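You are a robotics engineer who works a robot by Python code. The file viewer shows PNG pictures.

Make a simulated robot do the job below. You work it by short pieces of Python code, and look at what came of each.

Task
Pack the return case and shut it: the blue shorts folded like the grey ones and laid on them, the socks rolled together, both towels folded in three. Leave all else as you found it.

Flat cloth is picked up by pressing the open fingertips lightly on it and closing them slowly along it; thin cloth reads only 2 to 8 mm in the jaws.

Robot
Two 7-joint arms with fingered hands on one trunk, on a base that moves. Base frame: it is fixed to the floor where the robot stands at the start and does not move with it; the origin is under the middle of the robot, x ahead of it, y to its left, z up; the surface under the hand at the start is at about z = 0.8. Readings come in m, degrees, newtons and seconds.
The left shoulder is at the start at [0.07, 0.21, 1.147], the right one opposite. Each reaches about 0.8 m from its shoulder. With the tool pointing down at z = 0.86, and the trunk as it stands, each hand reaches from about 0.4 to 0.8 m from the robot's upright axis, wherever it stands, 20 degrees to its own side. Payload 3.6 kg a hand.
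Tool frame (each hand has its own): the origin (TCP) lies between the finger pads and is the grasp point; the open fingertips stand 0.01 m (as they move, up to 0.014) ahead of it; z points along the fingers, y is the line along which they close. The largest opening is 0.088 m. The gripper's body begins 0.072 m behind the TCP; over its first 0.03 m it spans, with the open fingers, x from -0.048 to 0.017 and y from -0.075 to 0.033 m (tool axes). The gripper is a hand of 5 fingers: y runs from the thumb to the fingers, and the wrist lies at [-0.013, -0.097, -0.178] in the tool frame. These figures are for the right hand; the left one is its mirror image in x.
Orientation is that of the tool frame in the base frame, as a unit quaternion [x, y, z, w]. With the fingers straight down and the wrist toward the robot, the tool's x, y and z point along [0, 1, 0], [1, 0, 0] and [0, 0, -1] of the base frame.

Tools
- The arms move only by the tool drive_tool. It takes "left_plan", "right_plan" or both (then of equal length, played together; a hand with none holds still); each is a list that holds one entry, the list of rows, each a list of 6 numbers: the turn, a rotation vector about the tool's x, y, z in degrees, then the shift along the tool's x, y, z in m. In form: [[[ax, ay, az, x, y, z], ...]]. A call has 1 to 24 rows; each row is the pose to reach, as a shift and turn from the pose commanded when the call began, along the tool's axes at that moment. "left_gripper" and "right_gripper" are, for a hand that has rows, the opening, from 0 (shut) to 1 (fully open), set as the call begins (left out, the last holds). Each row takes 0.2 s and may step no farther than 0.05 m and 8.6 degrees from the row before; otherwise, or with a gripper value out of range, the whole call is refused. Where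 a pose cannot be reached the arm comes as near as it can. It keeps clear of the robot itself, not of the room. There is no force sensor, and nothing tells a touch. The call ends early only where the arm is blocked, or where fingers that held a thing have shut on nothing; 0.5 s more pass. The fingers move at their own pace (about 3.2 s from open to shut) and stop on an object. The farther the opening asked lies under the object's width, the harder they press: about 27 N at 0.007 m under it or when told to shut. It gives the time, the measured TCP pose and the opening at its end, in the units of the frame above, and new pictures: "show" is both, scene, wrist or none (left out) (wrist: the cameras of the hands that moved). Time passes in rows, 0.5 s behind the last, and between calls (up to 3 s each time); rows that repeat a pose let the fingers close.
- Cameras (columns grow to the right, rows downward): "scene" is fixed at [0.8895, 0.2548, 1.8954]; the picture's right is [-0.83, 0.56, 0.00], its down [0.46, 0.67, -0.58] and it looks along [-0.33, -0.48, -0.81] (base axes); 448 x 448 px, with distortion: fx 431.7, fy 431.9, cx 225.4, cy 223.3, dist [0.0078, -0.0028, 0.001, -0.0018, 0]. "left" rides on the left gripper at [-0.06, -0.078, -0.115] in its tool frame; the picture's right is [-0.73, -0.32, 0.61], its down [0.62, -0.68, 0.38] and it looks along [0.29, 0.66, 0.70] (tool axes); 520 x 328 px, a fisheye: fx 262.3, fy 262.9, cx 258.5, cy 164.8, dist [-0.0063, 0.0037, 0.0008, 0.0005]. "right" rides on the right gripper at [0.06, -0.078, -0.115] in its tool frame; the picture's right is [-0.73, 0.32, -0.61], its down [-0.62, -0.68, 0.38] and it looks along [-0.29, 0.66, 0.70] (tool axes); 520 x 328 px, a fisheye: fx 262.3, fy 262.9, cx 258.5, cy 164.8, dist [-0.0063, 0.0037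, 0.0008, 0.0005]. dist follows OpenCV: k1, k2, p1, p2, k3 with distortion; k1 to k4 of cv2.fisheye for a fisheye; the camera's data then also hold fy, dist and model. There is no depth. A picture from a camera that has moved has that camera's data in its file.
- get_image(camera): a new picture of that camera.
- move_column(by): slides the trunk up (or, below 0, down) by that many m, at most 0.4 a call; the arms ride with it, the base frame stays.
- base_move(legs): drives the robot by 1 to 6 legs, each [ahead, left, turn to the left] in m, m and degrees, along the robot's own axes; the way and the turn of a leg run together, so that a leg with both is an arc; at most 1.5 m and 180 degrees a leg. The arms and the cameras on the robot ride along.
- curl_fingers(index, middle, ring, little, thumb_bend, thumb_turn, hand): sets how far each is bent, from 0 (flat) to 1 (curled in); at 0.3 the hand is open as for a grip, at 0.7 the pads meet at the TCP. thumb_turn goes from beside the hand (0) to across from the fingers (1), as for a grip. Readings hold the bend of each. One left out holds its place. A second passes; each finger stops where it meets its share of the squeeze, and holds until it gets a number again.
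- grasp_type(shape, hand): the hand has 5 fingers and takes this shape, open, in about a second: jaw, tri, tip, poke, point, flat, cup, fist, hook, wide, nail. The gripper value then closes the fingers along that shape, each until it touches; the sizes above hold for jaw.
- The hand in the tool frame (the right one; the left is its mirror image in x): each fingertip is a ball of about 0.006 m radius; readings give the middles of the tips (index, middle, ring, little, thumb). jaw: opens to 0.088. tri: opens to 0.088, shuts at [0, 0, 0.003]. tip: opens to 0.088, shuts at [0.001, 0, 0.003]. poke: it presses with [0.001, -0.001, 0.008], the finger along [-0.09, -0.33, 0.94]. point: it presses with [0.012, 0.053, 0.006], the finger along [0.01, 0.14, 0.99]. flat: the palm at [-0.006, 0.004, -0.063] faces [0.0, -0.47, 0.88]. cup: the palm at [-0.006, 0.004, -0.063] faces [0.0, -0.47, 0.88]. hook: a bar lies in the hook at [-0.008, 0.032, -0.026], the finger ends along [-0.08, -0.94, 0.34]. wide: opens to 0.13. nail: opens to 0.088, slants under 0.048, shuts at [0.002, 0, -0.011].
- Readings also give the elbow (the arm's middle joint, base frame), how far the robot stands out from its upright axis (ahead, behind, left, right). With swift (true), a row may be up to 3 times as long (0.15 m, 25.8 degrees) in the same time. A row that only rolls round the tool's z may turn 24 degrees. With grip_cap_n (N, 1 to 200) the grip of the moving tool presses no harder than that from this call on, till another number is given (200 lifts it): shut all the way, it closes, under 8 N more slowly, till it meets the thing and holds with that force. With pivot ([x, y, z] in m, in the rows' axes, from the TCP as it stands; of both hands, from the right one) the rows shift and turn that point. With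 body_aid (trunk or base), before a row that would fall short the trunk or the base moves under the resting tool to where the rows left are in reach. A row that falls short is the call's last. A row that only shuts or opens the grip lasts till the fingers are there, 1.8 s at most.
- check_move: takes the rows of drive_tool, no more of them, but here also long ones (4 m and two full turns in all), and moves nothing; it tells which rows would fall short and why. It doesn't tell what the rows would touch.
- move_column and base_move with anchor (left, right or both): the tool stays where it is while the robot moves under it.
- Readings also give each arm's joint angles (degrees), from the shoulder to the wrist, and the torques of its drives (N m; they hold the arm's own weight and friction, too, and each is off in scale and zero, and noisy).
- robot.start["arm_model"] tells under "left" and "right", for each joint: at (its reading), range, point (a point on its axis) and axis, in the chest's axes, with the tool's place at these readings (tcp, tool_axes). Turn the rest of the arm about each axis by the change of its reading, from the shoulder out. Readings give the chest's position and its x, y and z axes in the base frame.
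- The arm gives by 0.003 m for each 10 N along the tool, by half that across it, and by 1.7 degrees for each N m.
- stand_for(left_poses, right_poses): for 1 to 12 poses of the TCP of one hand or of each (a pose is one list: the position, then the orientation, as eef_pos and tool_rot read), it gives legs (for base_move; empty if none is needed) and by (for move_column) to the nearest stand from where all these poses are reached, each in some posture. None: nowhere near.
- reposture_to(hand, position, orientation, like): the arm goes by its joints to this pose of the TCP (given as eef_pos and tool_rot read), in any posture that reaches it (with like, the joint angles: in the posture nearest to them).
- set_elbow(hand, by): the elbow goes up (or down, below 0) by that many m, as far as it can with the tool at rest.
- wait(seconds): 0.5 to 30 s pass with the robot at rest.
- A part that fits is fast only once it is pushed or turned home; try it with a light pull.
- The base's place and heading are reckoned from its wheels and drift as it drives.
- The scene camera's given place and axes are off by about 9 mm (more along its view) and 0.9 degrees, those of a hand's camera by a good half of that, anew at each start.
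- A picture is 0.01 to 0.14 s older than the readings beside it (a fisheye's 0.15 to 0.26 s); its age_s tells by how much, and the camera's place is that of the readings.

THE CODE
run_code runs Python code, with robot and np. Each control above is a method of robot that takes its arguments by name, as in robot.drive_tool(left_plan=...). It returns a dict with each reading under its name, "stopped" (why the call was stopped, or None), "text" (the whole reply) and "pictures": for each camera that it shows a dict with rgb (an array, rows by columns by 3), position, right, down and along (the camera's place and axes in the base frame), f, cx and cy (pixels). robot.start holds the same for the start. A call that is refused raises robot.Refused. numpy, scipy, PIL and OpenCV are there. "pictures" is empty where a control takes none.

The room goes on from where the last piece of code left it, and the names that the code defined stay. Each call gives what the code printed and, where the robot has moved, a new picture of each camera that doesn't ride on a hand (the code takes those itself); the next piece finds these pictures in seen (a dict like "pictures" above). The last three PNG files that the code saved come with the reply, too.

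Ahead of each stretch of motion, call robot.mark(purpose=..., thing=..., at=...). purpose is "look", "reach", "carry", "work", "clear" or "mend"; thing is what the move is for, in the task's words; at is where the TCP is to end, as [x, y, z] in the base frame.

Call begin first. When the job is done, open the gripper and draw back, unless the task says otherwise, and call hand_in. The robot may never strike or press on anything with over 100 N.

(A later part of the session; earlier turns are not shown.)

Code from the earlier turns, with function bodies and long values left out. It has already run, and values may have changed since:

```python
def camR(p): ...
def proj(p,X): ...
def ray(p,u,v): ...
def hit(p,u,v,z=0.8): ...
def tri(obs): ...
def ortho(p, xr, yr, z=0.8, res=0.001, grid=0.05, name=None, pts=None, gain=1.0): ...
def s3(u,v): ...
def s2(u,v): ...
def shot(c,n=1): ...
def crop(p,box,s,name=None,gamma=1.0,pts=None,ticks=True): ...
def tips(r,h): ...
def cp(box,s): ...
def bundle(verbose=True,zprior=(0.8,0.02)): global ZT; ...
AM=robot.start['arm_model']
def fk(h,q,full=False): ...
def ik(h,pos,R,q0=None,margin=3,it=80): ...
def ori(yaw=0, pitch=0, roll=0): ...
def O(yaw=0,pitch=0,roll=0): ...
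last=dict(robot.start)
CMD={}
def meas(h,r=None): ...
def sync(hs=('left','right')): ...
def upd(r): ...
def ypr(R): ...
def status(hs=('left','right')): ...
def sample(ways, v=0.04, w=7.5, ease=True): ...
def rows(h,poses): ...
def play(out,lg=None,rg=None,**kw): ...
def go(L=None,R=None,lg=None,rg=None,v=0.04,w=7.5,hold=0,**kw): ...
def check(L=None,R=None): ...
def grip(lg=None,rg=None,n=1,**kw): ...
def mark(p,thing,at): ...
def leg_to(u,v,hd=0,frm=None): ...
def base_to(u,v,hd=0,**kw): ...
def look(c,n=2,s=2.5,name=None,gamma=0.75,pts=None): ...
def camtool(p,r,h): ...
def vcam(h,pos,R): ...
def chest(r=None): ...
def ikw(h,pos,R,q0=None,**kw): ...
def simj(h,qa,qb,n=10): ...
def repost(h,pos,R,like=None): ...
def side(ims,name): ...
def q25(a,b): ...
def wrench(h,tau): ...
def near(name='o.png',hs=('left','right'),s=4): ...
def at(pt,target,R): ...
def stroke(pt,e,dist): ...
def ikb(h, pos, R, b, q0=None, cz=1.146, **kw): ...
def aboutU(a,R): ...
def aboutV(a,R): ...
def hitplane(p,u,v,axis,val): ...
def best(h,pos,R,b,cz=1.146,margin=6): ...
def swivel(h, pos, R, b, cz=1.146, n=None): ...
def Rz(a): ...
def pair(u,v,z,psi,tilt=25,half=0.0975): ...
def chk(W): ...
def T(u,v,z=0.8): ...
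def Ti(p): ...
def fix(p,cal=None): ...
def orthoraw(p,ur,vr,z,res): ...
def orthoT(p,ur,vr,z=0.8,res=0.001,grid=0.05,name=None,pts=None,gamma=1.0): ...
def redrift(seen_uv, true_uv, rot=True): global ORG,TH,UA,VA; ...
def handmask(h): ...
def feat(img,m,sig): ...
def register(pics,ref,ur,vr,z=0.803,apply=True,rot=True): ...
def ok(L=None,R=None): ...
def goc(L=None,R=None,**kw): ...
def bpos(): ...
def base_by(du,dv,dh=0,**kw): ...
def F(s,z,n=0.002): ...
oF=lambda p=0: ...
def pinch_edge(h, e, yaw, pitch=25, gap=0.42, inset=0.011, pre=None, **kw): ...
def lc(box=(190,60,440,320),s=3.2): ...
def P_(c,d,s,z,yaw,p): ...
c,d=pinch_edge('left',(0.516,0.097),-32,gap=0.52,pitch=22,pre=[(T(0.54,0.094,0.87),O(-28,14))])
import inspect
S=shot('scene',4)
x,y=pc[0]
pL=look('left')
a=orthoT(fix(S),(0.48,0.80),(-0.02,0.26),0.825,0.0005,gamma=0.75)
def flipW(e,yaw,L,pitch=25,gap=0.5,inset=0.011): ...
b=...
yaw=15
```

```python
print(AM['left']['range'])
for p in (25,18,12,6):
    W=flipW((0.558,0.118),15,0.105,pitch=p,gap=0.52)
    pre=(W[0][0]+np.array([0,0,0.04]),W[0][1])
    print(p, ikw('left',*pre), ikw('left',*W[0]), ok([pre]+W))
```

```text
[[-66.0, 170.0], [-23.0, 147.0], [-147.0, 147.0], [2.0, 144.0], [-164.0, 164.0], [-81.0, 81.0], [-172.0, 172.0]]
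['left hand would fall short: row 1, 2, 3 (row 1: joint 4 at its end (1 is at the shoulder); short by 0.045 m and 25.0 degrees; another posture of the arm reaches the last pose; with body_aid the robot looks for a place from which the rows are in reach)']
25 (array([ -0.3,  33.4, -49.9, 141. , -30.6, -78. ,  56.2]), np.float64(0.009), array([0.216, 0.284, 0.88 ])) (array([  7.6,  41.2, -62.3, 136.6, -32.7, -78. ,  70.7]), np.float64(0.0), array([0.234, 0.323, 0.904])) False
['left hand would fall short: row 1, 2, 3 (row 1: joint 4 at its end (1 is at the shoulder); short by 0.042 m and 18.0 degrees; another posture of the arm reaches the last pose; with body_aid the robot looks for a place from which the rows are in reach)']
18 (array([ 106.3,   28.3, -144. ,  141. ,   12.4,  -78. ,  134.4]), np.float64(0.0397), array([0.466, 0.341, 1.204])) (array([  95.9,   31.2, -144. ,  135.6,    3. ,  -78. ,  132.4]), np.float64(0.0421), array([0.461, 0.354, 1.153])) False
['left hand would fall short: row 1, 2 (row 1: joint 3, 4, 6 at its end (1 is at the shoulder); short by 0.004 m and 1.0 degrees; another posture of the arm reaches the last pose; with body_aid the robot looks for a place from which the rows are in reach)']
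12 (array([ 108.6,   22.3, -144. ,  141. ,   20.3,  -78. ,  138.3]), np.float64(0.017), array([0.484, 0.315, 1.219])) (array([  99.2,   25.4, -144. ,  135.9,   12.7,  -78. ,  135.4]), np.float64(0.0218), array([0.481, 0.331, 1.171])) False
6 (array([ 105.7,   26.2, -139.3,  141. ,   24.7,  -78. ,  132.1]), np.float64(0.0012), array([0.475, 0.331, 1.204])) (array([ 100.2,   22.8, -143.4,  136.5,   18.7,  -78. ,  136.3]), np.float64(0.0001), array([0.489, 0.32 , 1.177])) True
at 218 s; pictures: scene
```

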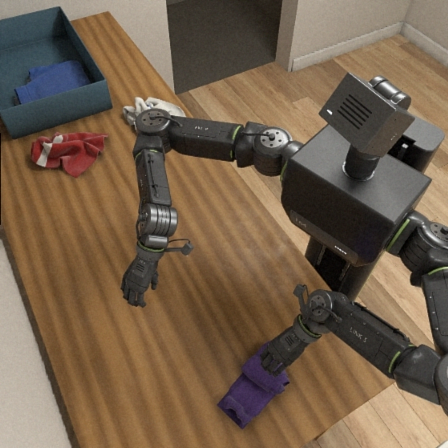

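```python
for yw in (5,0,-8):
  for p in (22,16,12):
    W=flipW((0.558,0.118),yw,0.105,pitch=p,gap=0.52)
    pre=(W[0][0]+np.array([0,0,0.03]),W[0][1])
    print(yw,p, ikw('left',*pre)[:2], ikw('left',*W[0])[:2], ok([pre]+W))
```

```text
['left hand would fall short: row 1, 2, 3 (row 1: joint 4 at its end (1 is at the shoulder); short by 0.05 m and 19.0 degrees; another posture of the arm reaches the last pose; with body_aid the robot looks for a place from which the rows are in reach)']
5 22 (array([ 35.9,  51.2, -83.9, 141. , -17.1, -78. ,  79.9]), np.float64(0.0079)) (array([ 45.8,  51.1, -98.8, 137.9, -20.6, -78. ,  90. ]), np.float64(0.0003)) False
['left hand would fall short: row 1, 2 (row 1: joint 4 at its end (1 is at the shoulder); short by 0.04 m and 11.0 degrees; another posture of the arm reaches the last pose; with body_aid the robot looks for a place from which the rows are in reach)']
5 16 (array([  99.6,   31.8, -144. ,  141. ,    1.5,  -78. ,  126.9]), np.float64(0.0123)) (array([ 46. ,  50.7, -94. , 138.2,  -9.9, -78. ,  85.4]), np.float64(0.0003)) False
5 12 (array([  98. ,   32.8, -139.6,  141. ,    7.2,  -78. ,  122.6]), np.float64(0.0049)) (array([  95.7,   29.3, -144. ,  137.9,    2.9,  -78. ,  127.6]), np.float64(0.0012)) True
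['left hand would fall short: row 1 (row 1: joint 4 at its end (1 is at the shoulder); short by 0.049 m and 19.0 degrees; another posture of the arm reaches the last pose; with body_aid the robot looks for a place from which the rows are in reach)']
0 22 (array([  75.6,   47.5, -125.2,  141. ,  -14.9,  -78. ,  104.4]), np.float64(0.008)) (array([  73.8,   45.7, -128.6,  138. ,  -19. ,  -78. ,  107.7]), np.float64(0.0002)) False
['left hand would fall short: row 1 (row 1: joint 4 at its end (1 is at the shoulder); short by 0.039 m and 11.0 degrees; another posture of the arm reaches the last pose; with body_aid the robot looks for a place from which the rows are in reach)']
0 16 (array([  92.2,   38.9, -137.3,  141. ,   -2.9,  -76.1,  115.3]), np.float64(0.0074)) (array([  87.9,   37.8, -139. ,  138.2,   -7.5,  -76.8,  117. ]), np.float64(0.0001)) False
0 12 (array([  94.5,   39. , -136. ,  141. ,    4.1,  -73.1,  113.4]), np.float64(0.0048)) (array([  90. ,   37.8, -137.7,  137.9,   -0.9,  -73.5,  115.3]), np.float64(0.0)) True
['left hand would fall short: row 1 (row 1: joint 4 at its end (1 is at the shoulder); short by 0.051 m and 21.0 degrees; another posture of the arm reaches the last pose; with body_aid the robot looks for a place from which the rows are in reach)']
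-8 22 (array([  89.8,   44.6, -140.1,  141. ,  -18.1,  -69.8,  112.3]), np.float64(0.0054)) (array([  85.6,   42.8, -141.3,  137.5,  -22.2,  -70.7,  114.5]), np.float64(0.0001)) False
-8 16 (array([  93.4,   43.8, -138.2,  141. ,   -6.8,  -66.1,  109.3]), np.float64(0.0048)) (array([  88.9,   42.1, -139.6,  137.7,  -11.6,  -66.8,  111.6]), np.float64(0.0)) True
-8 12 (array([  95.8,   43.1, -137.1,  141. ,    0.9,  -64. ,  107. ]), np.float64(0.0022)) (array([  91.1,   41.4, -138.5,  137.4,   -4.4,  -64.3,  109.5]), np.float64(0.0)) True
at 218 s; pictures: scene
```

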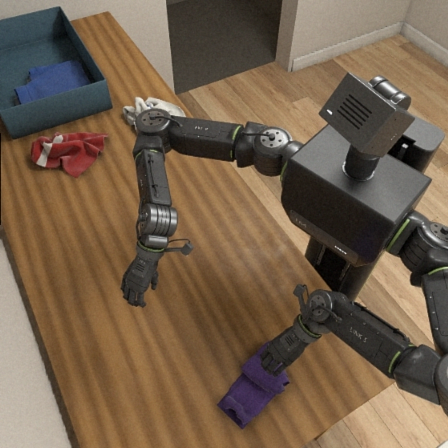

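```python
mark('reach','socks',T(0.575,0.118,0.812))
yaw=-3; e=np.array((0.558,0.118)); pitch=14; gap=0.55; inset=0.011
d=np.array([np.cos(np.radians(yaw)),np.sin(np.radians(yaw))]); yy=gap*0.044+0.006; p=np.radians(pitch)
c=e+d*(-inset+yy*np.cos(p)-0.003*np.sin(p)); z0=0.807+yy*np.sin(p)+0.003*np.cos(p); z1=0.8095+0.009*np.sin(p)
goc(L=[(T(*(c-0.003*d),z0+0.03),O(yaw,8)),(T(*c,z0),O(yaw,pitch))],lg=gap,v=[0.035,0.014])
zs=np.linspace(z0,z1,10)[1:].tolist()+[z1]*2
play({'left':[(T(*c,z),O(yaw,pitch)) for z in zs]},lg=0)
status(['left'])
d=np.array([np.cos(np.radians(19)),np.sin(np.radians(19))])
mark('work','socks',T(*(c+0.105*d),0.838))
goc(L=[P_(c,d,0.010,0.843,2,2),P_(c,d,0.047,0.872,12,-18)],v=0.025)
S=shot('scene',3); crop(S,(int(x-50),int(y-50),int(x+50),int(y+50)),7,'a.png',gamma=0.75)
pL=look('left'); pR=look('right'); status(['left'])
```

```text
left uvz [0.5757 0.116  0.8173] ypr [-3.1 14.6 -0. ] err mm [ 0.2 -1.1  5.6] gap 0.0043 q [75.4, 48.5, -122.5, 138.6, -6.0, -70.5, 99.2] elb [0.383, 0.378, 1.077]
base [ 0.241 -0.085] 17.3 chest z 1.1484 t 223.7
left uvz [0.6205 0.1326 0.8723] ypr [ 12.  -18.    0.1] err mm [0.5 0.2 0.3] gap 0.004 q [94.7, 39.3, -111.0, 121.5, 63.4, -69.6, 83.7] elb [0.436, 0.351, 1.162]
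base [ 0.241 -0.085] 17.3 chest z 1.1512 t 225.4
at 226 s; pictures: scene, a.png, left.png, right.png
```

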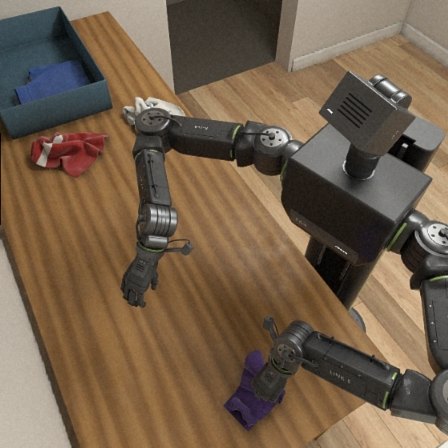

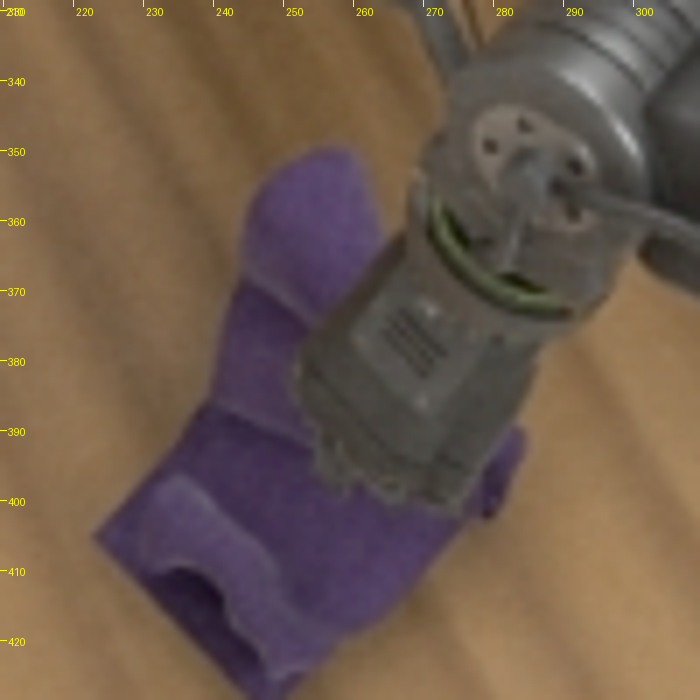

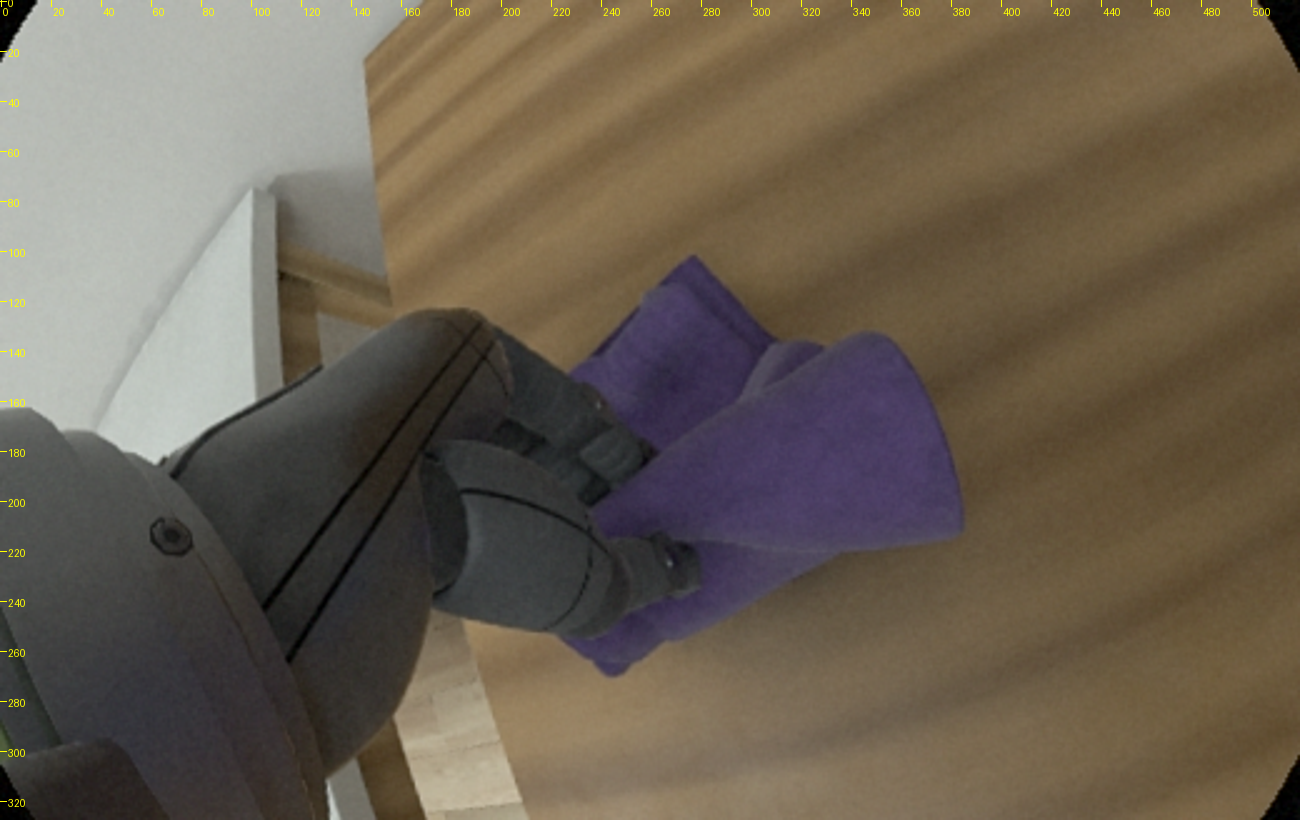

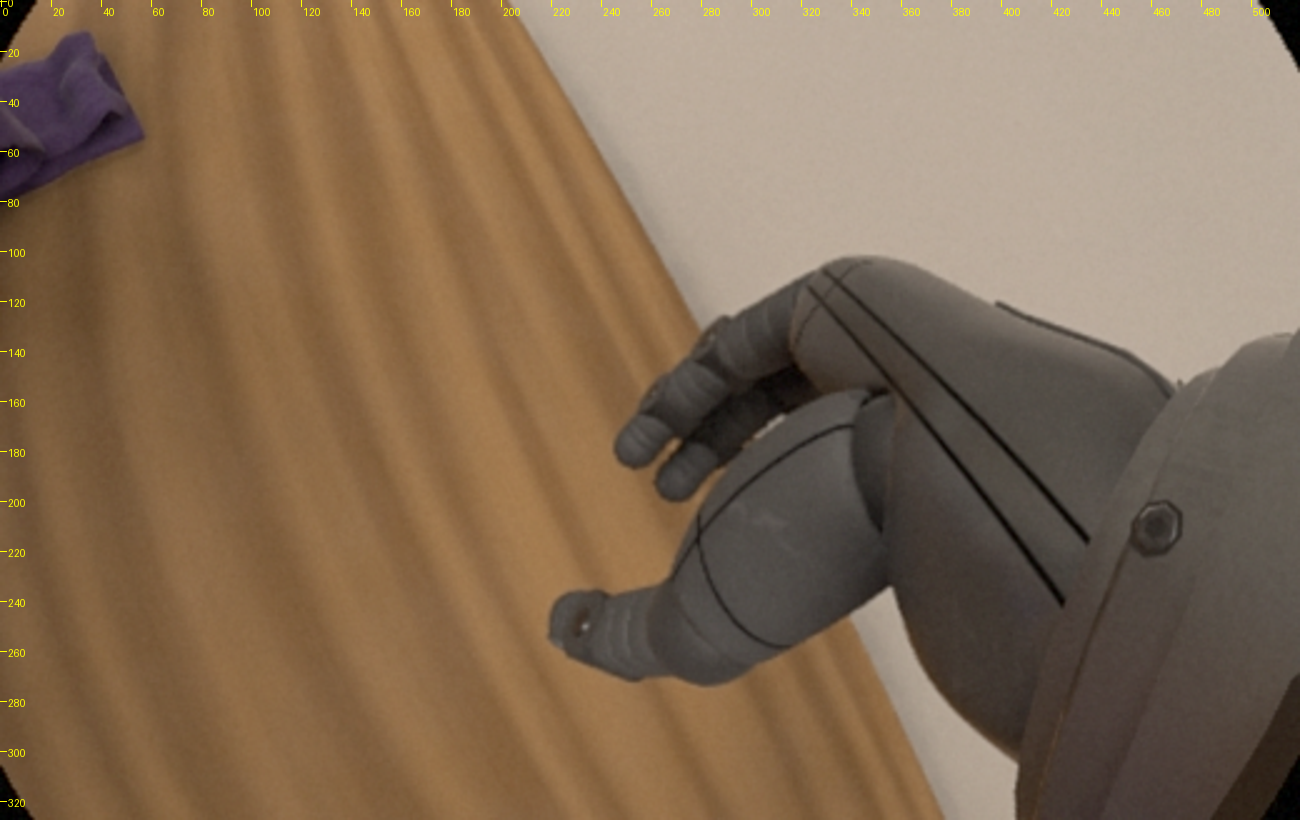

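```python
goc(L=[P_(c,d,0.085,0.862,20,-38),P_(c,d,0.102,0.838,24,-50)],v=0.025)
pL0=look('left',name='b.png'); status(['left'])
mark('clear','socks',T(*(c+0.07*d),0.9))
play({'left':[CMD['left']]*4},lg=0.33)
goc(L=[P_(c,d,0.125,0.858,24,-47),P_(c,d,0.118,0.895,20,-30),P_(c,d,0.075,0.905,18,-5)],v=0.03)
S=shot('scene',3); crop(S,(int(x-50),int(y-40),int(x+50),int(y+60)),7,'a.png',gamma=0.75)
pL=look('left');  status(['left'])
```

```text
left uvz [0.672  0.1505 0.8379] ypr [ 23.9 -50.2  -0.1] err mm [ 0.   0.2 -0.1] gap 0.004 q [92.4, 23.3, -117.1, 76.6, 110.4, -72.5, 53.2] elb [0.493, 0.289, 1.146]
base [ 0.241 -0.085] 17.3 chest z 1.147 t 227.1
left uvz [0.6469 0.1415 0.905 ] ypr [18.  -5.   0.3] err mm [0.4 0.  0. ] gap 0.0301 q [113.9, 32.3, -128.1, 125.9, 56.1, -62.4, 105.2] elb [0.445, 0.324, 1.242]
base [ 0.241 -0.085] 17.3 chest z 1.1482 t 230.6
at 231 s; pictures: scene, b.png, a.png, left.png
```

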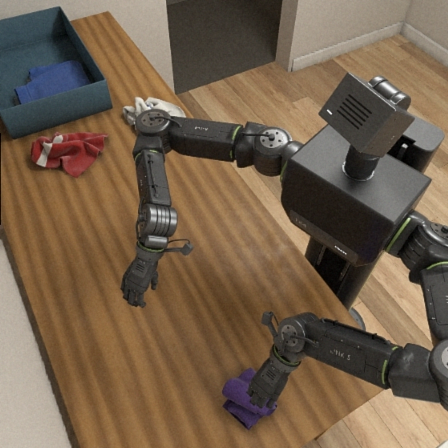

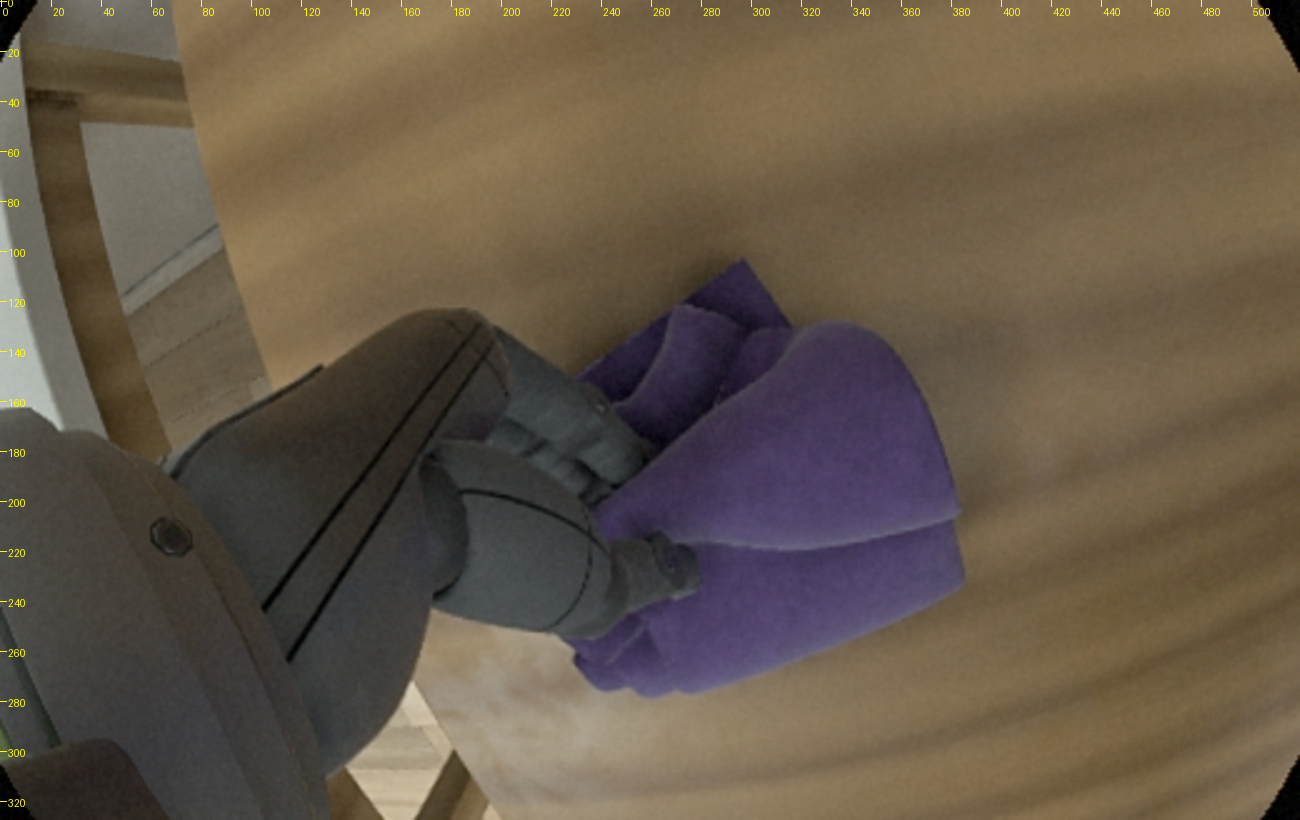

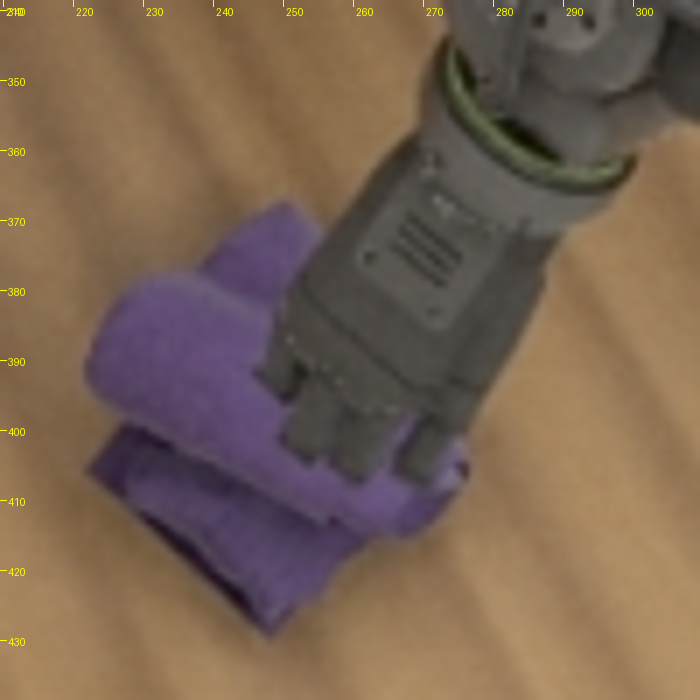

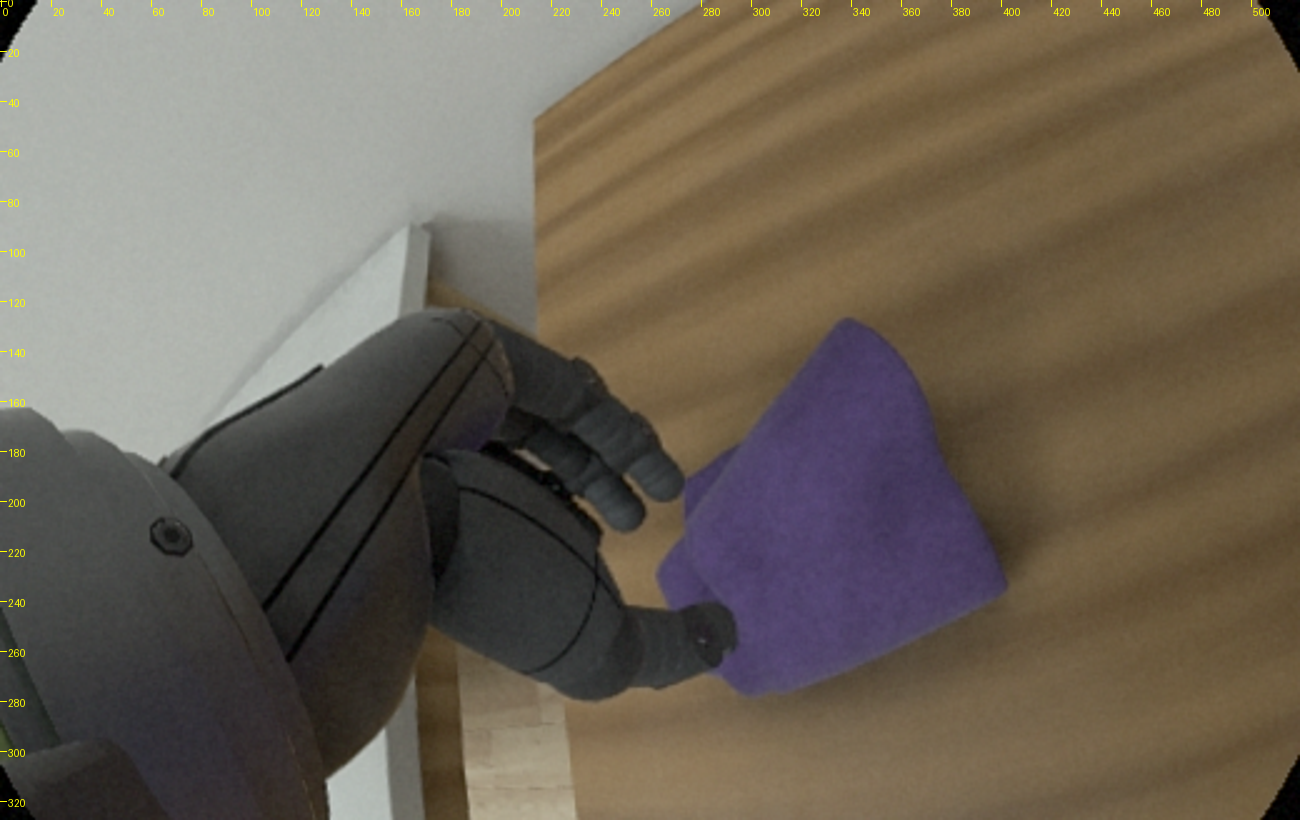

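```python
a=orthoT(fix(S),(0.55,0.80),(0.0,0.26),0.82,0.0005,gamma=0.75)
b=orthoT(fix(pL),(0.55,0.80),(0.0,0.26),0.82,0.0005,gamma=0.75)
side([a,b],'a.png')
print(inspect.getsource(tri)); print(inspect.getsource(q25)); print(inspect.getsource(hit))
def qs(a,b,x0=int(x-50),y0=int(y-40),s=7): return (x0+a/s-.5,y0+b/s-.5)
for nm,ps,pl in [('rear right',(285,203),(1005,588)),('wedge tip',(95,350),(848,320))]:
    print(nm,tri([(fix(S),qs(*ps)),(fix(pL),q25(*pl))]))
```

```text
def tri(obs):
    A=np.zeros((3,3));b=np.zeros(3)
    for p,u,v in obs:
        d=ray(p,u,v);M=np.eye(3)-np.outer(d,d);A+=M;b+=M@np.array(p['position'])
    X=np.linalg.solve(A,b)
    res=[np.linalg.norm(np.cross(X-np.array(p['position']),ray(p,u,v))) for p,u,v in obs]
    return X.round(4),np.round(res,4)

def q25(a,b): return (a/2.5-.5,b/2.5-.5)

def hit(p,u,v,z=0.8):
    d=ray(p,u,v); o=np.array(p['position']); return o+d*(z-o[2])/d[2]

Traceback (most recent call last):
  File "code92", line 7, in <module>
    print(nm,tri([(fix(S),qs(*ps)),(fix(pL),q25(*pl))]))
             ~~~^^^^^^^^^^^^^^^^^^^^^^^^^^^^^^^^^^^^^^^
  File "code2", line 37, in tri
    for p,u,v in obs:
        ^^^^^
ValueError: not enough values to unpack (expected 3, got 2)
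at 231 s; pictures: a.png
```

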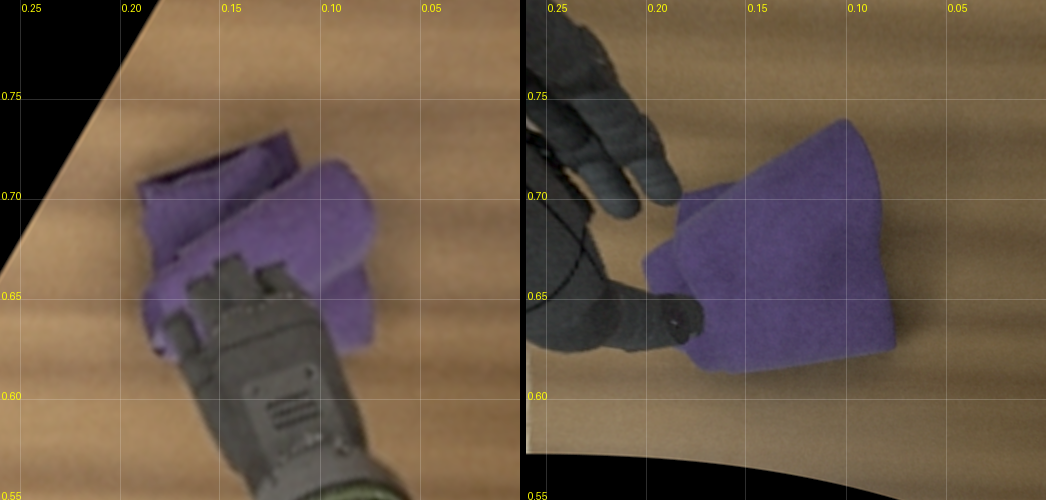

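```python
for nm,ps,pl in [('rear right',(285,203),(1005,588)),('wedge tip',(95,370),(848,320))]:
    X,res=tri([(fix(S),*qs(*ps)),(fix(pL),*q25(*pl))]); print(nm,Ti(X),res)
for p in (25,20):
    W=flipW((0.617,0.128),10,0.085,pitch=p,gap=0.6)
    pre=(W[0][0]+np.array([0,0,0.04]),W[0][1])
    print(p, ok([pre]+W))
```

```text
rear right [0.62793766 0.07543183 0.8182    ] [0.0014 0.0014]
wedge tip [0.72031047 0.09556304 0.8492    ] [0.0011 0.0011]
['left hand would fall short: row 1, 2 (row 1: joint 3, 6 at its end (1 is at the shoulder); short by 0.007 m and 4.0 degrees; another posture of the arm reaches the last pose; with body_aid the robot looks for a place from which the rows are in reach)']
25 False
20 True
at 231 s; pictures: scene
```

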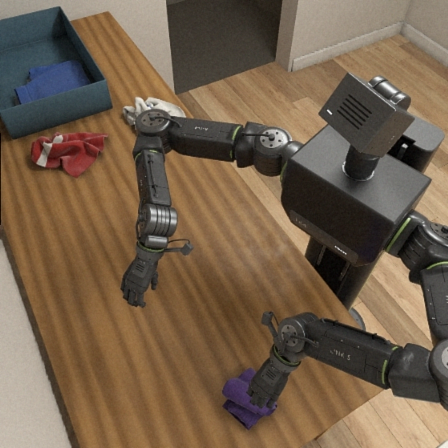

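```python
mark('reach','socks',T(0.634,0.128,0.813))
yaw=10
c,d=pinch_edge('left',(0.617,0.125),yaw,pitch=20,gap=0.58,pre=[(T(0.628,0.128,0.885),O(13,8))])
status(['left'])
d=np.array([np.cos(np.radians(17)),np.sin(np.radians(17))])
mark('work','socks',T(*(c+0.09*d),0.838))
goc(L=[P_(c,d,0.010,0.843,12,5),P_(c,d,0.043,0.868,15,-18)],v=0.025)
S=shot('scene',3); crop(S,(int(x-60),int(y-35),int(x+40),int(y+65)),7,'a.png',gamma=0.75)
pL=look('left'); status(['left'])
```

```text
left uvz [0.635  0.1282 0.8194] ypr [10.2 20.6  0.3] err mm [0.6 0.1 6.8] gap 0.0047 q [93.1, 27.0, -139.9, 129.3, 1.2, -81.6, 129.2] elb [0.477, 0.31, 1.142]
base [ 0.241 -0.085] 17.3 chest z 1.1493 t 237.3
left uvz [0.6762 0.1409 0.8684] ypr [ 15.2 -18.2   0.1] err mm [0.7 0.3 0.4] gap 0.0034 q [106.1, 28.8, -125.0, 108.1, 74.4, -56.0, 82.6] elb [0.467, 0.312, 1.21]
base [ 0.241 -0.085] 17.3 chest z 1.1481 t 239.2
at 239 s; pictures: scene, a.png, left.png
```

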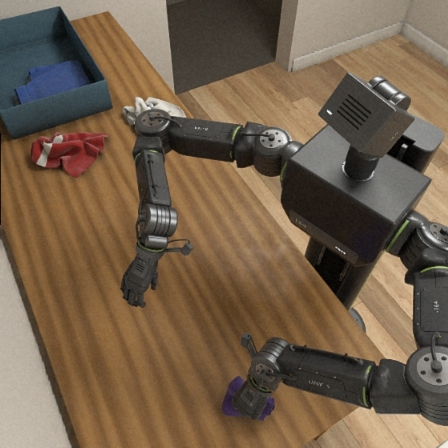

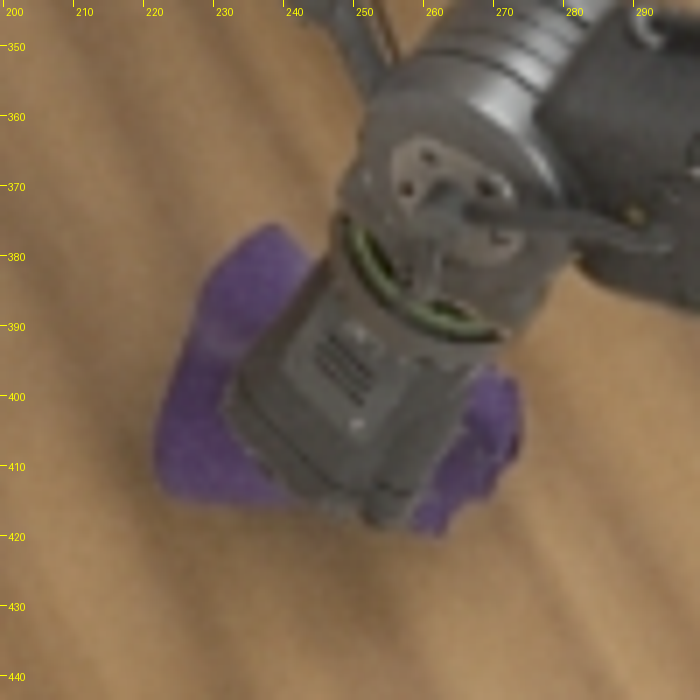

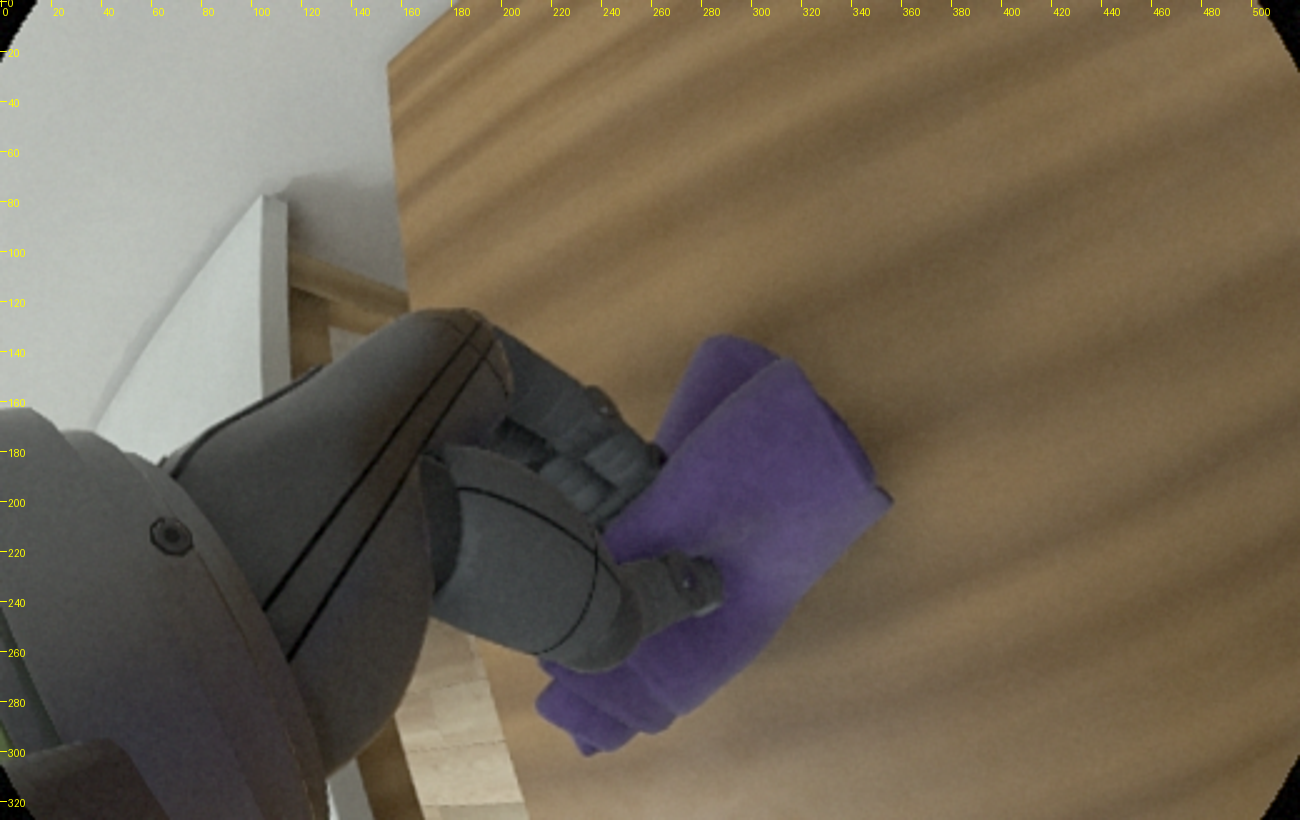

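```python
W=[P_(c,d,0.078,0.860,18,-36),P_(c,d,0.096,0.836,20,-47)]
W2=[P_(c,d,0.114,0.856,20,-40),P_(c,d,0.108,0.895,19,-24),P_(c,d,0.075,0.91,18,0)]
print(ok(W+W2))
goc(L=W,v=0.025)
pL0=look('left',name='b.png'); status(['left'])
mark('clear','socks',T(*(c+0.075*d),0.91))
play({'left':[CMD['left']]*4},lg=0.36)
goc(L=W2,v=0.03)
S=shot('scene',3); crop(S,(int(x-70),int(y-32),int(x+30),int(y+68)),7,'a.png',gamma=0.75)
pL=look('left');  status(['left'])
```

```text
True
left uvz [0.727  0.156  0.8364] ypr [ 20.  -47.2  -0.2] err mm [ 0.8 -0.1  0.4] gap 0.0031 q [89.3, 14.4, -115.5, 57.9, 111.0, -75.4, 41.3] elb [0.516, 0.246, 1.132]
base [ 0.241 -0.085] 17.3 chest z 1.1482 t 240.6
left uvz [0.7068 0.1499 0.9098] ypr [18.2  0.   0.2] err mm [ 0.7 -0.  -0.2] gap 0.0136 q [110.5, 29.9, -125.5, 115.5, 53.7, -60.5, 101.0] elb [0.458, 0.315, 1.23]
base [ 0.241 -0.085] 17.3 chest z 1.1483 t 244.9
at 246 s; pictures: scene, b.png, a.png, left.png
```

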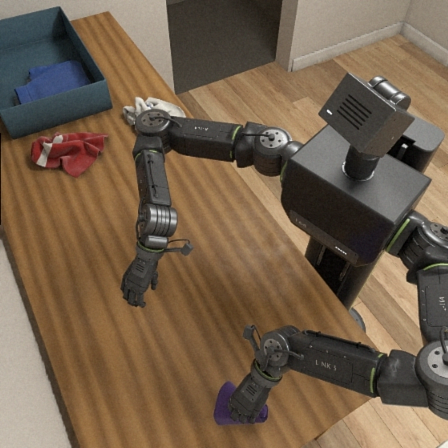

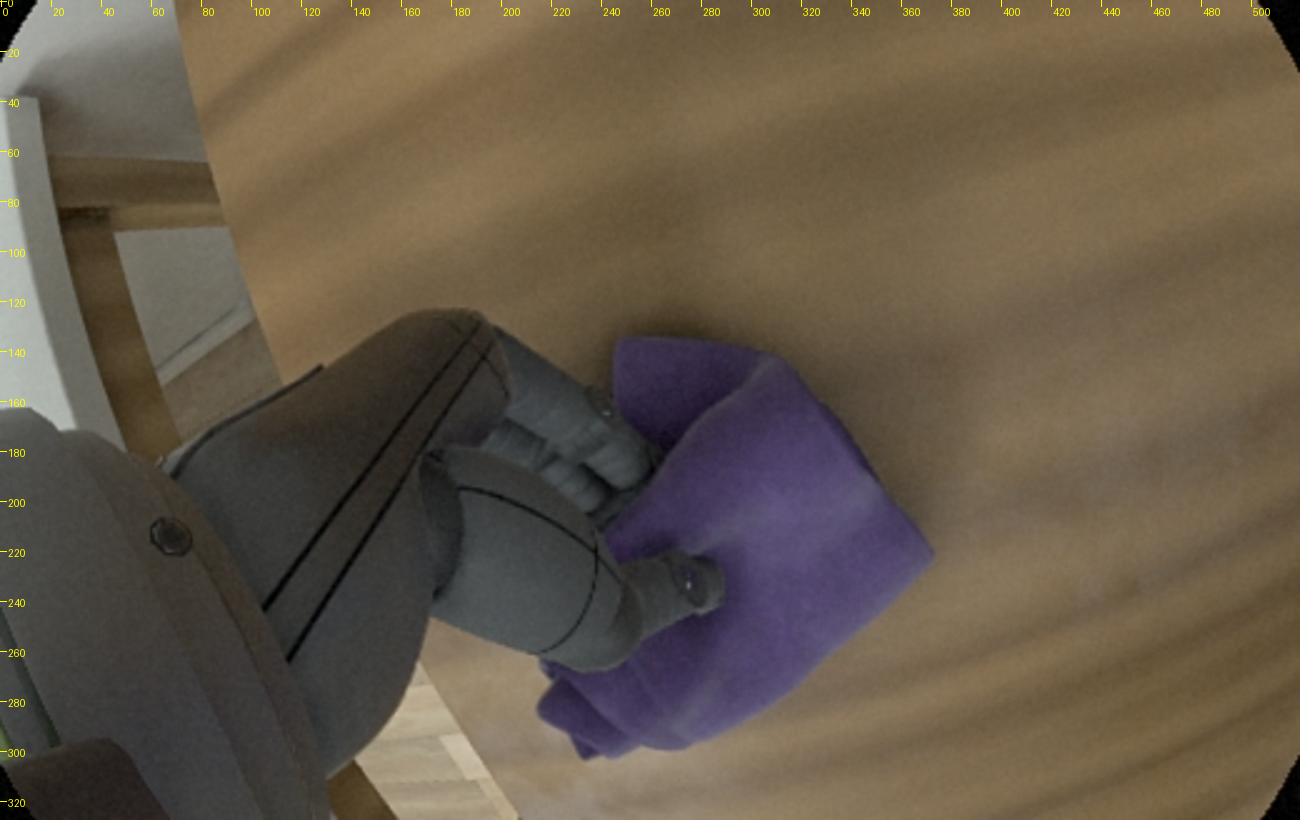

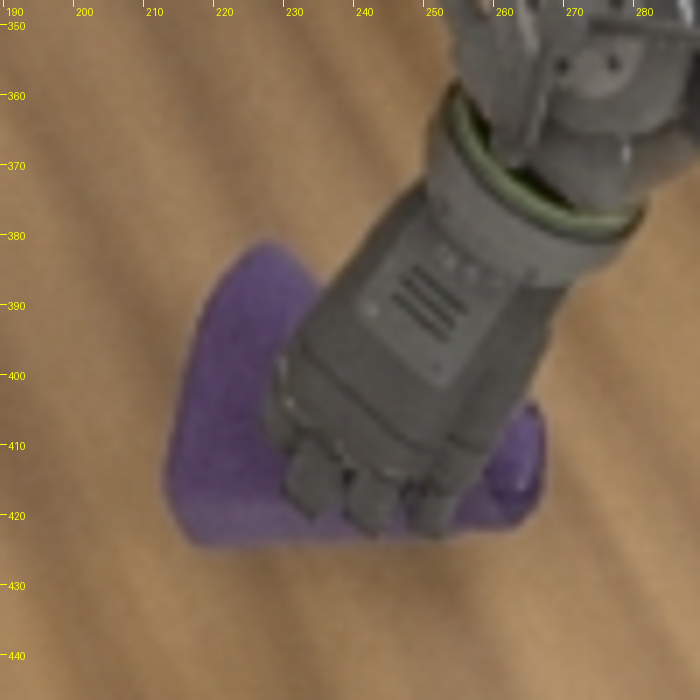

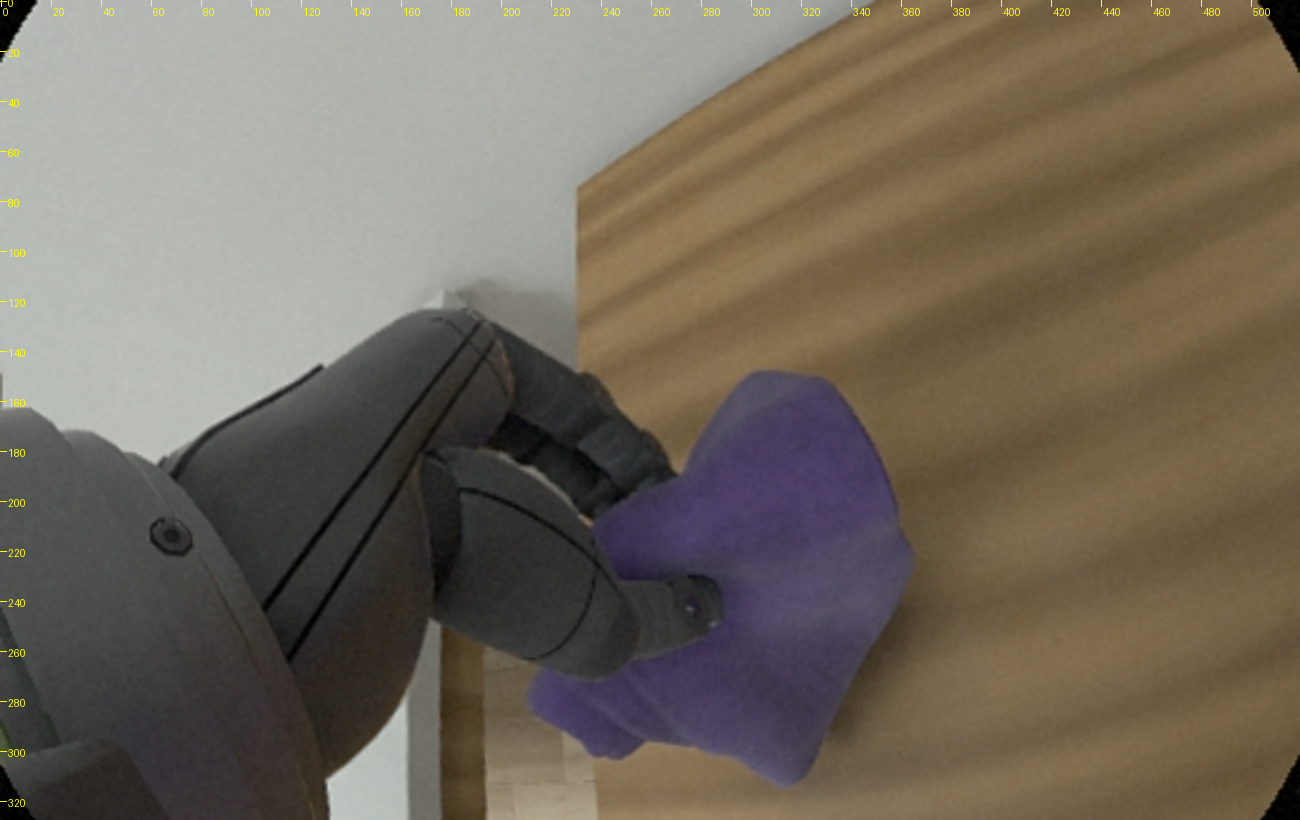

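```python
print(last['text'])
pR=look('right')
pL2=look('left',name='b.png')
```

```text
t: 244.9
left_eef_pos: [0.6995, 0.1162, 0.9098]
left_tool_rot: [0.6, 0.8, 0.001, -0.001]
left_finger_gap: 0.0136
left_shape: jaw
left_bend: [0.62, 0.62, 0.67, 0.67, 0.65, 1.0]
left_fingertips: [[-0.005, 0.0156, 0.0038], [0.0098, 0.0145, 0.004], [0.0241, 0.0091, 0.0005], [0.0356, 0.0111, -0.0102], [0.0003, -0.0144, 0.0031]]
left_joint angles: [110.5, 29.9, -125.5, 115.5, 53.7, -60.5, 101.0]
left_joint torques: [13.89, -0.76, 4.34, -1.19, -0.23, -0.11, 0.12]
left_elbow: [0.458, 0.315, 1.23]
right_eef_pos: [0.7622, -0.1995, 0.9597]
right_tool_rot: [0.514, 0.858, 0.002, 0.001]
right_finger_gap: 0.0347
right_shape: jaw
right_bend: [0.54, 0.54, 0.54, 0.54, 0.54, 1.0]
right_fingertips: [[0.0047, 0.0231, 0.0028], [-0.0091, 0.0249, 0.0031], [-0.0234, 0.0239, -0.0002], [-0.0358, 0.0254, -0.0097], [0.0002, -0.024, 0.0026]]
right_joint angles: [79.0, 69.2, -79.4, 124.1, 60.6, -65.3, 46.9]
right_joint torques: [8.03, 1.08, 5.49, 0.66, -0.37, 0.22, 0.08]
right_elbow: [0.551, -0.52, 1.128]
left joints allow a turn about the tool's z of: [40.0, -90.0]
trunk travel left (down, up): [-0.684, 0.256]
robot x, y, heading: [0.226, -0.1027, 15.4]
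stands out: [0.56, 0.27, 0.42, 0.56]
chest position: [0.2286, -0.1048, 1.1483]
chest axes: [[0.964, 0.2659, -0.0028], [-0.2659, 0.964, 0.0007], [0.0029, 0.0, 1.0]]
at 246 s; pictures: right.png, b.png
```

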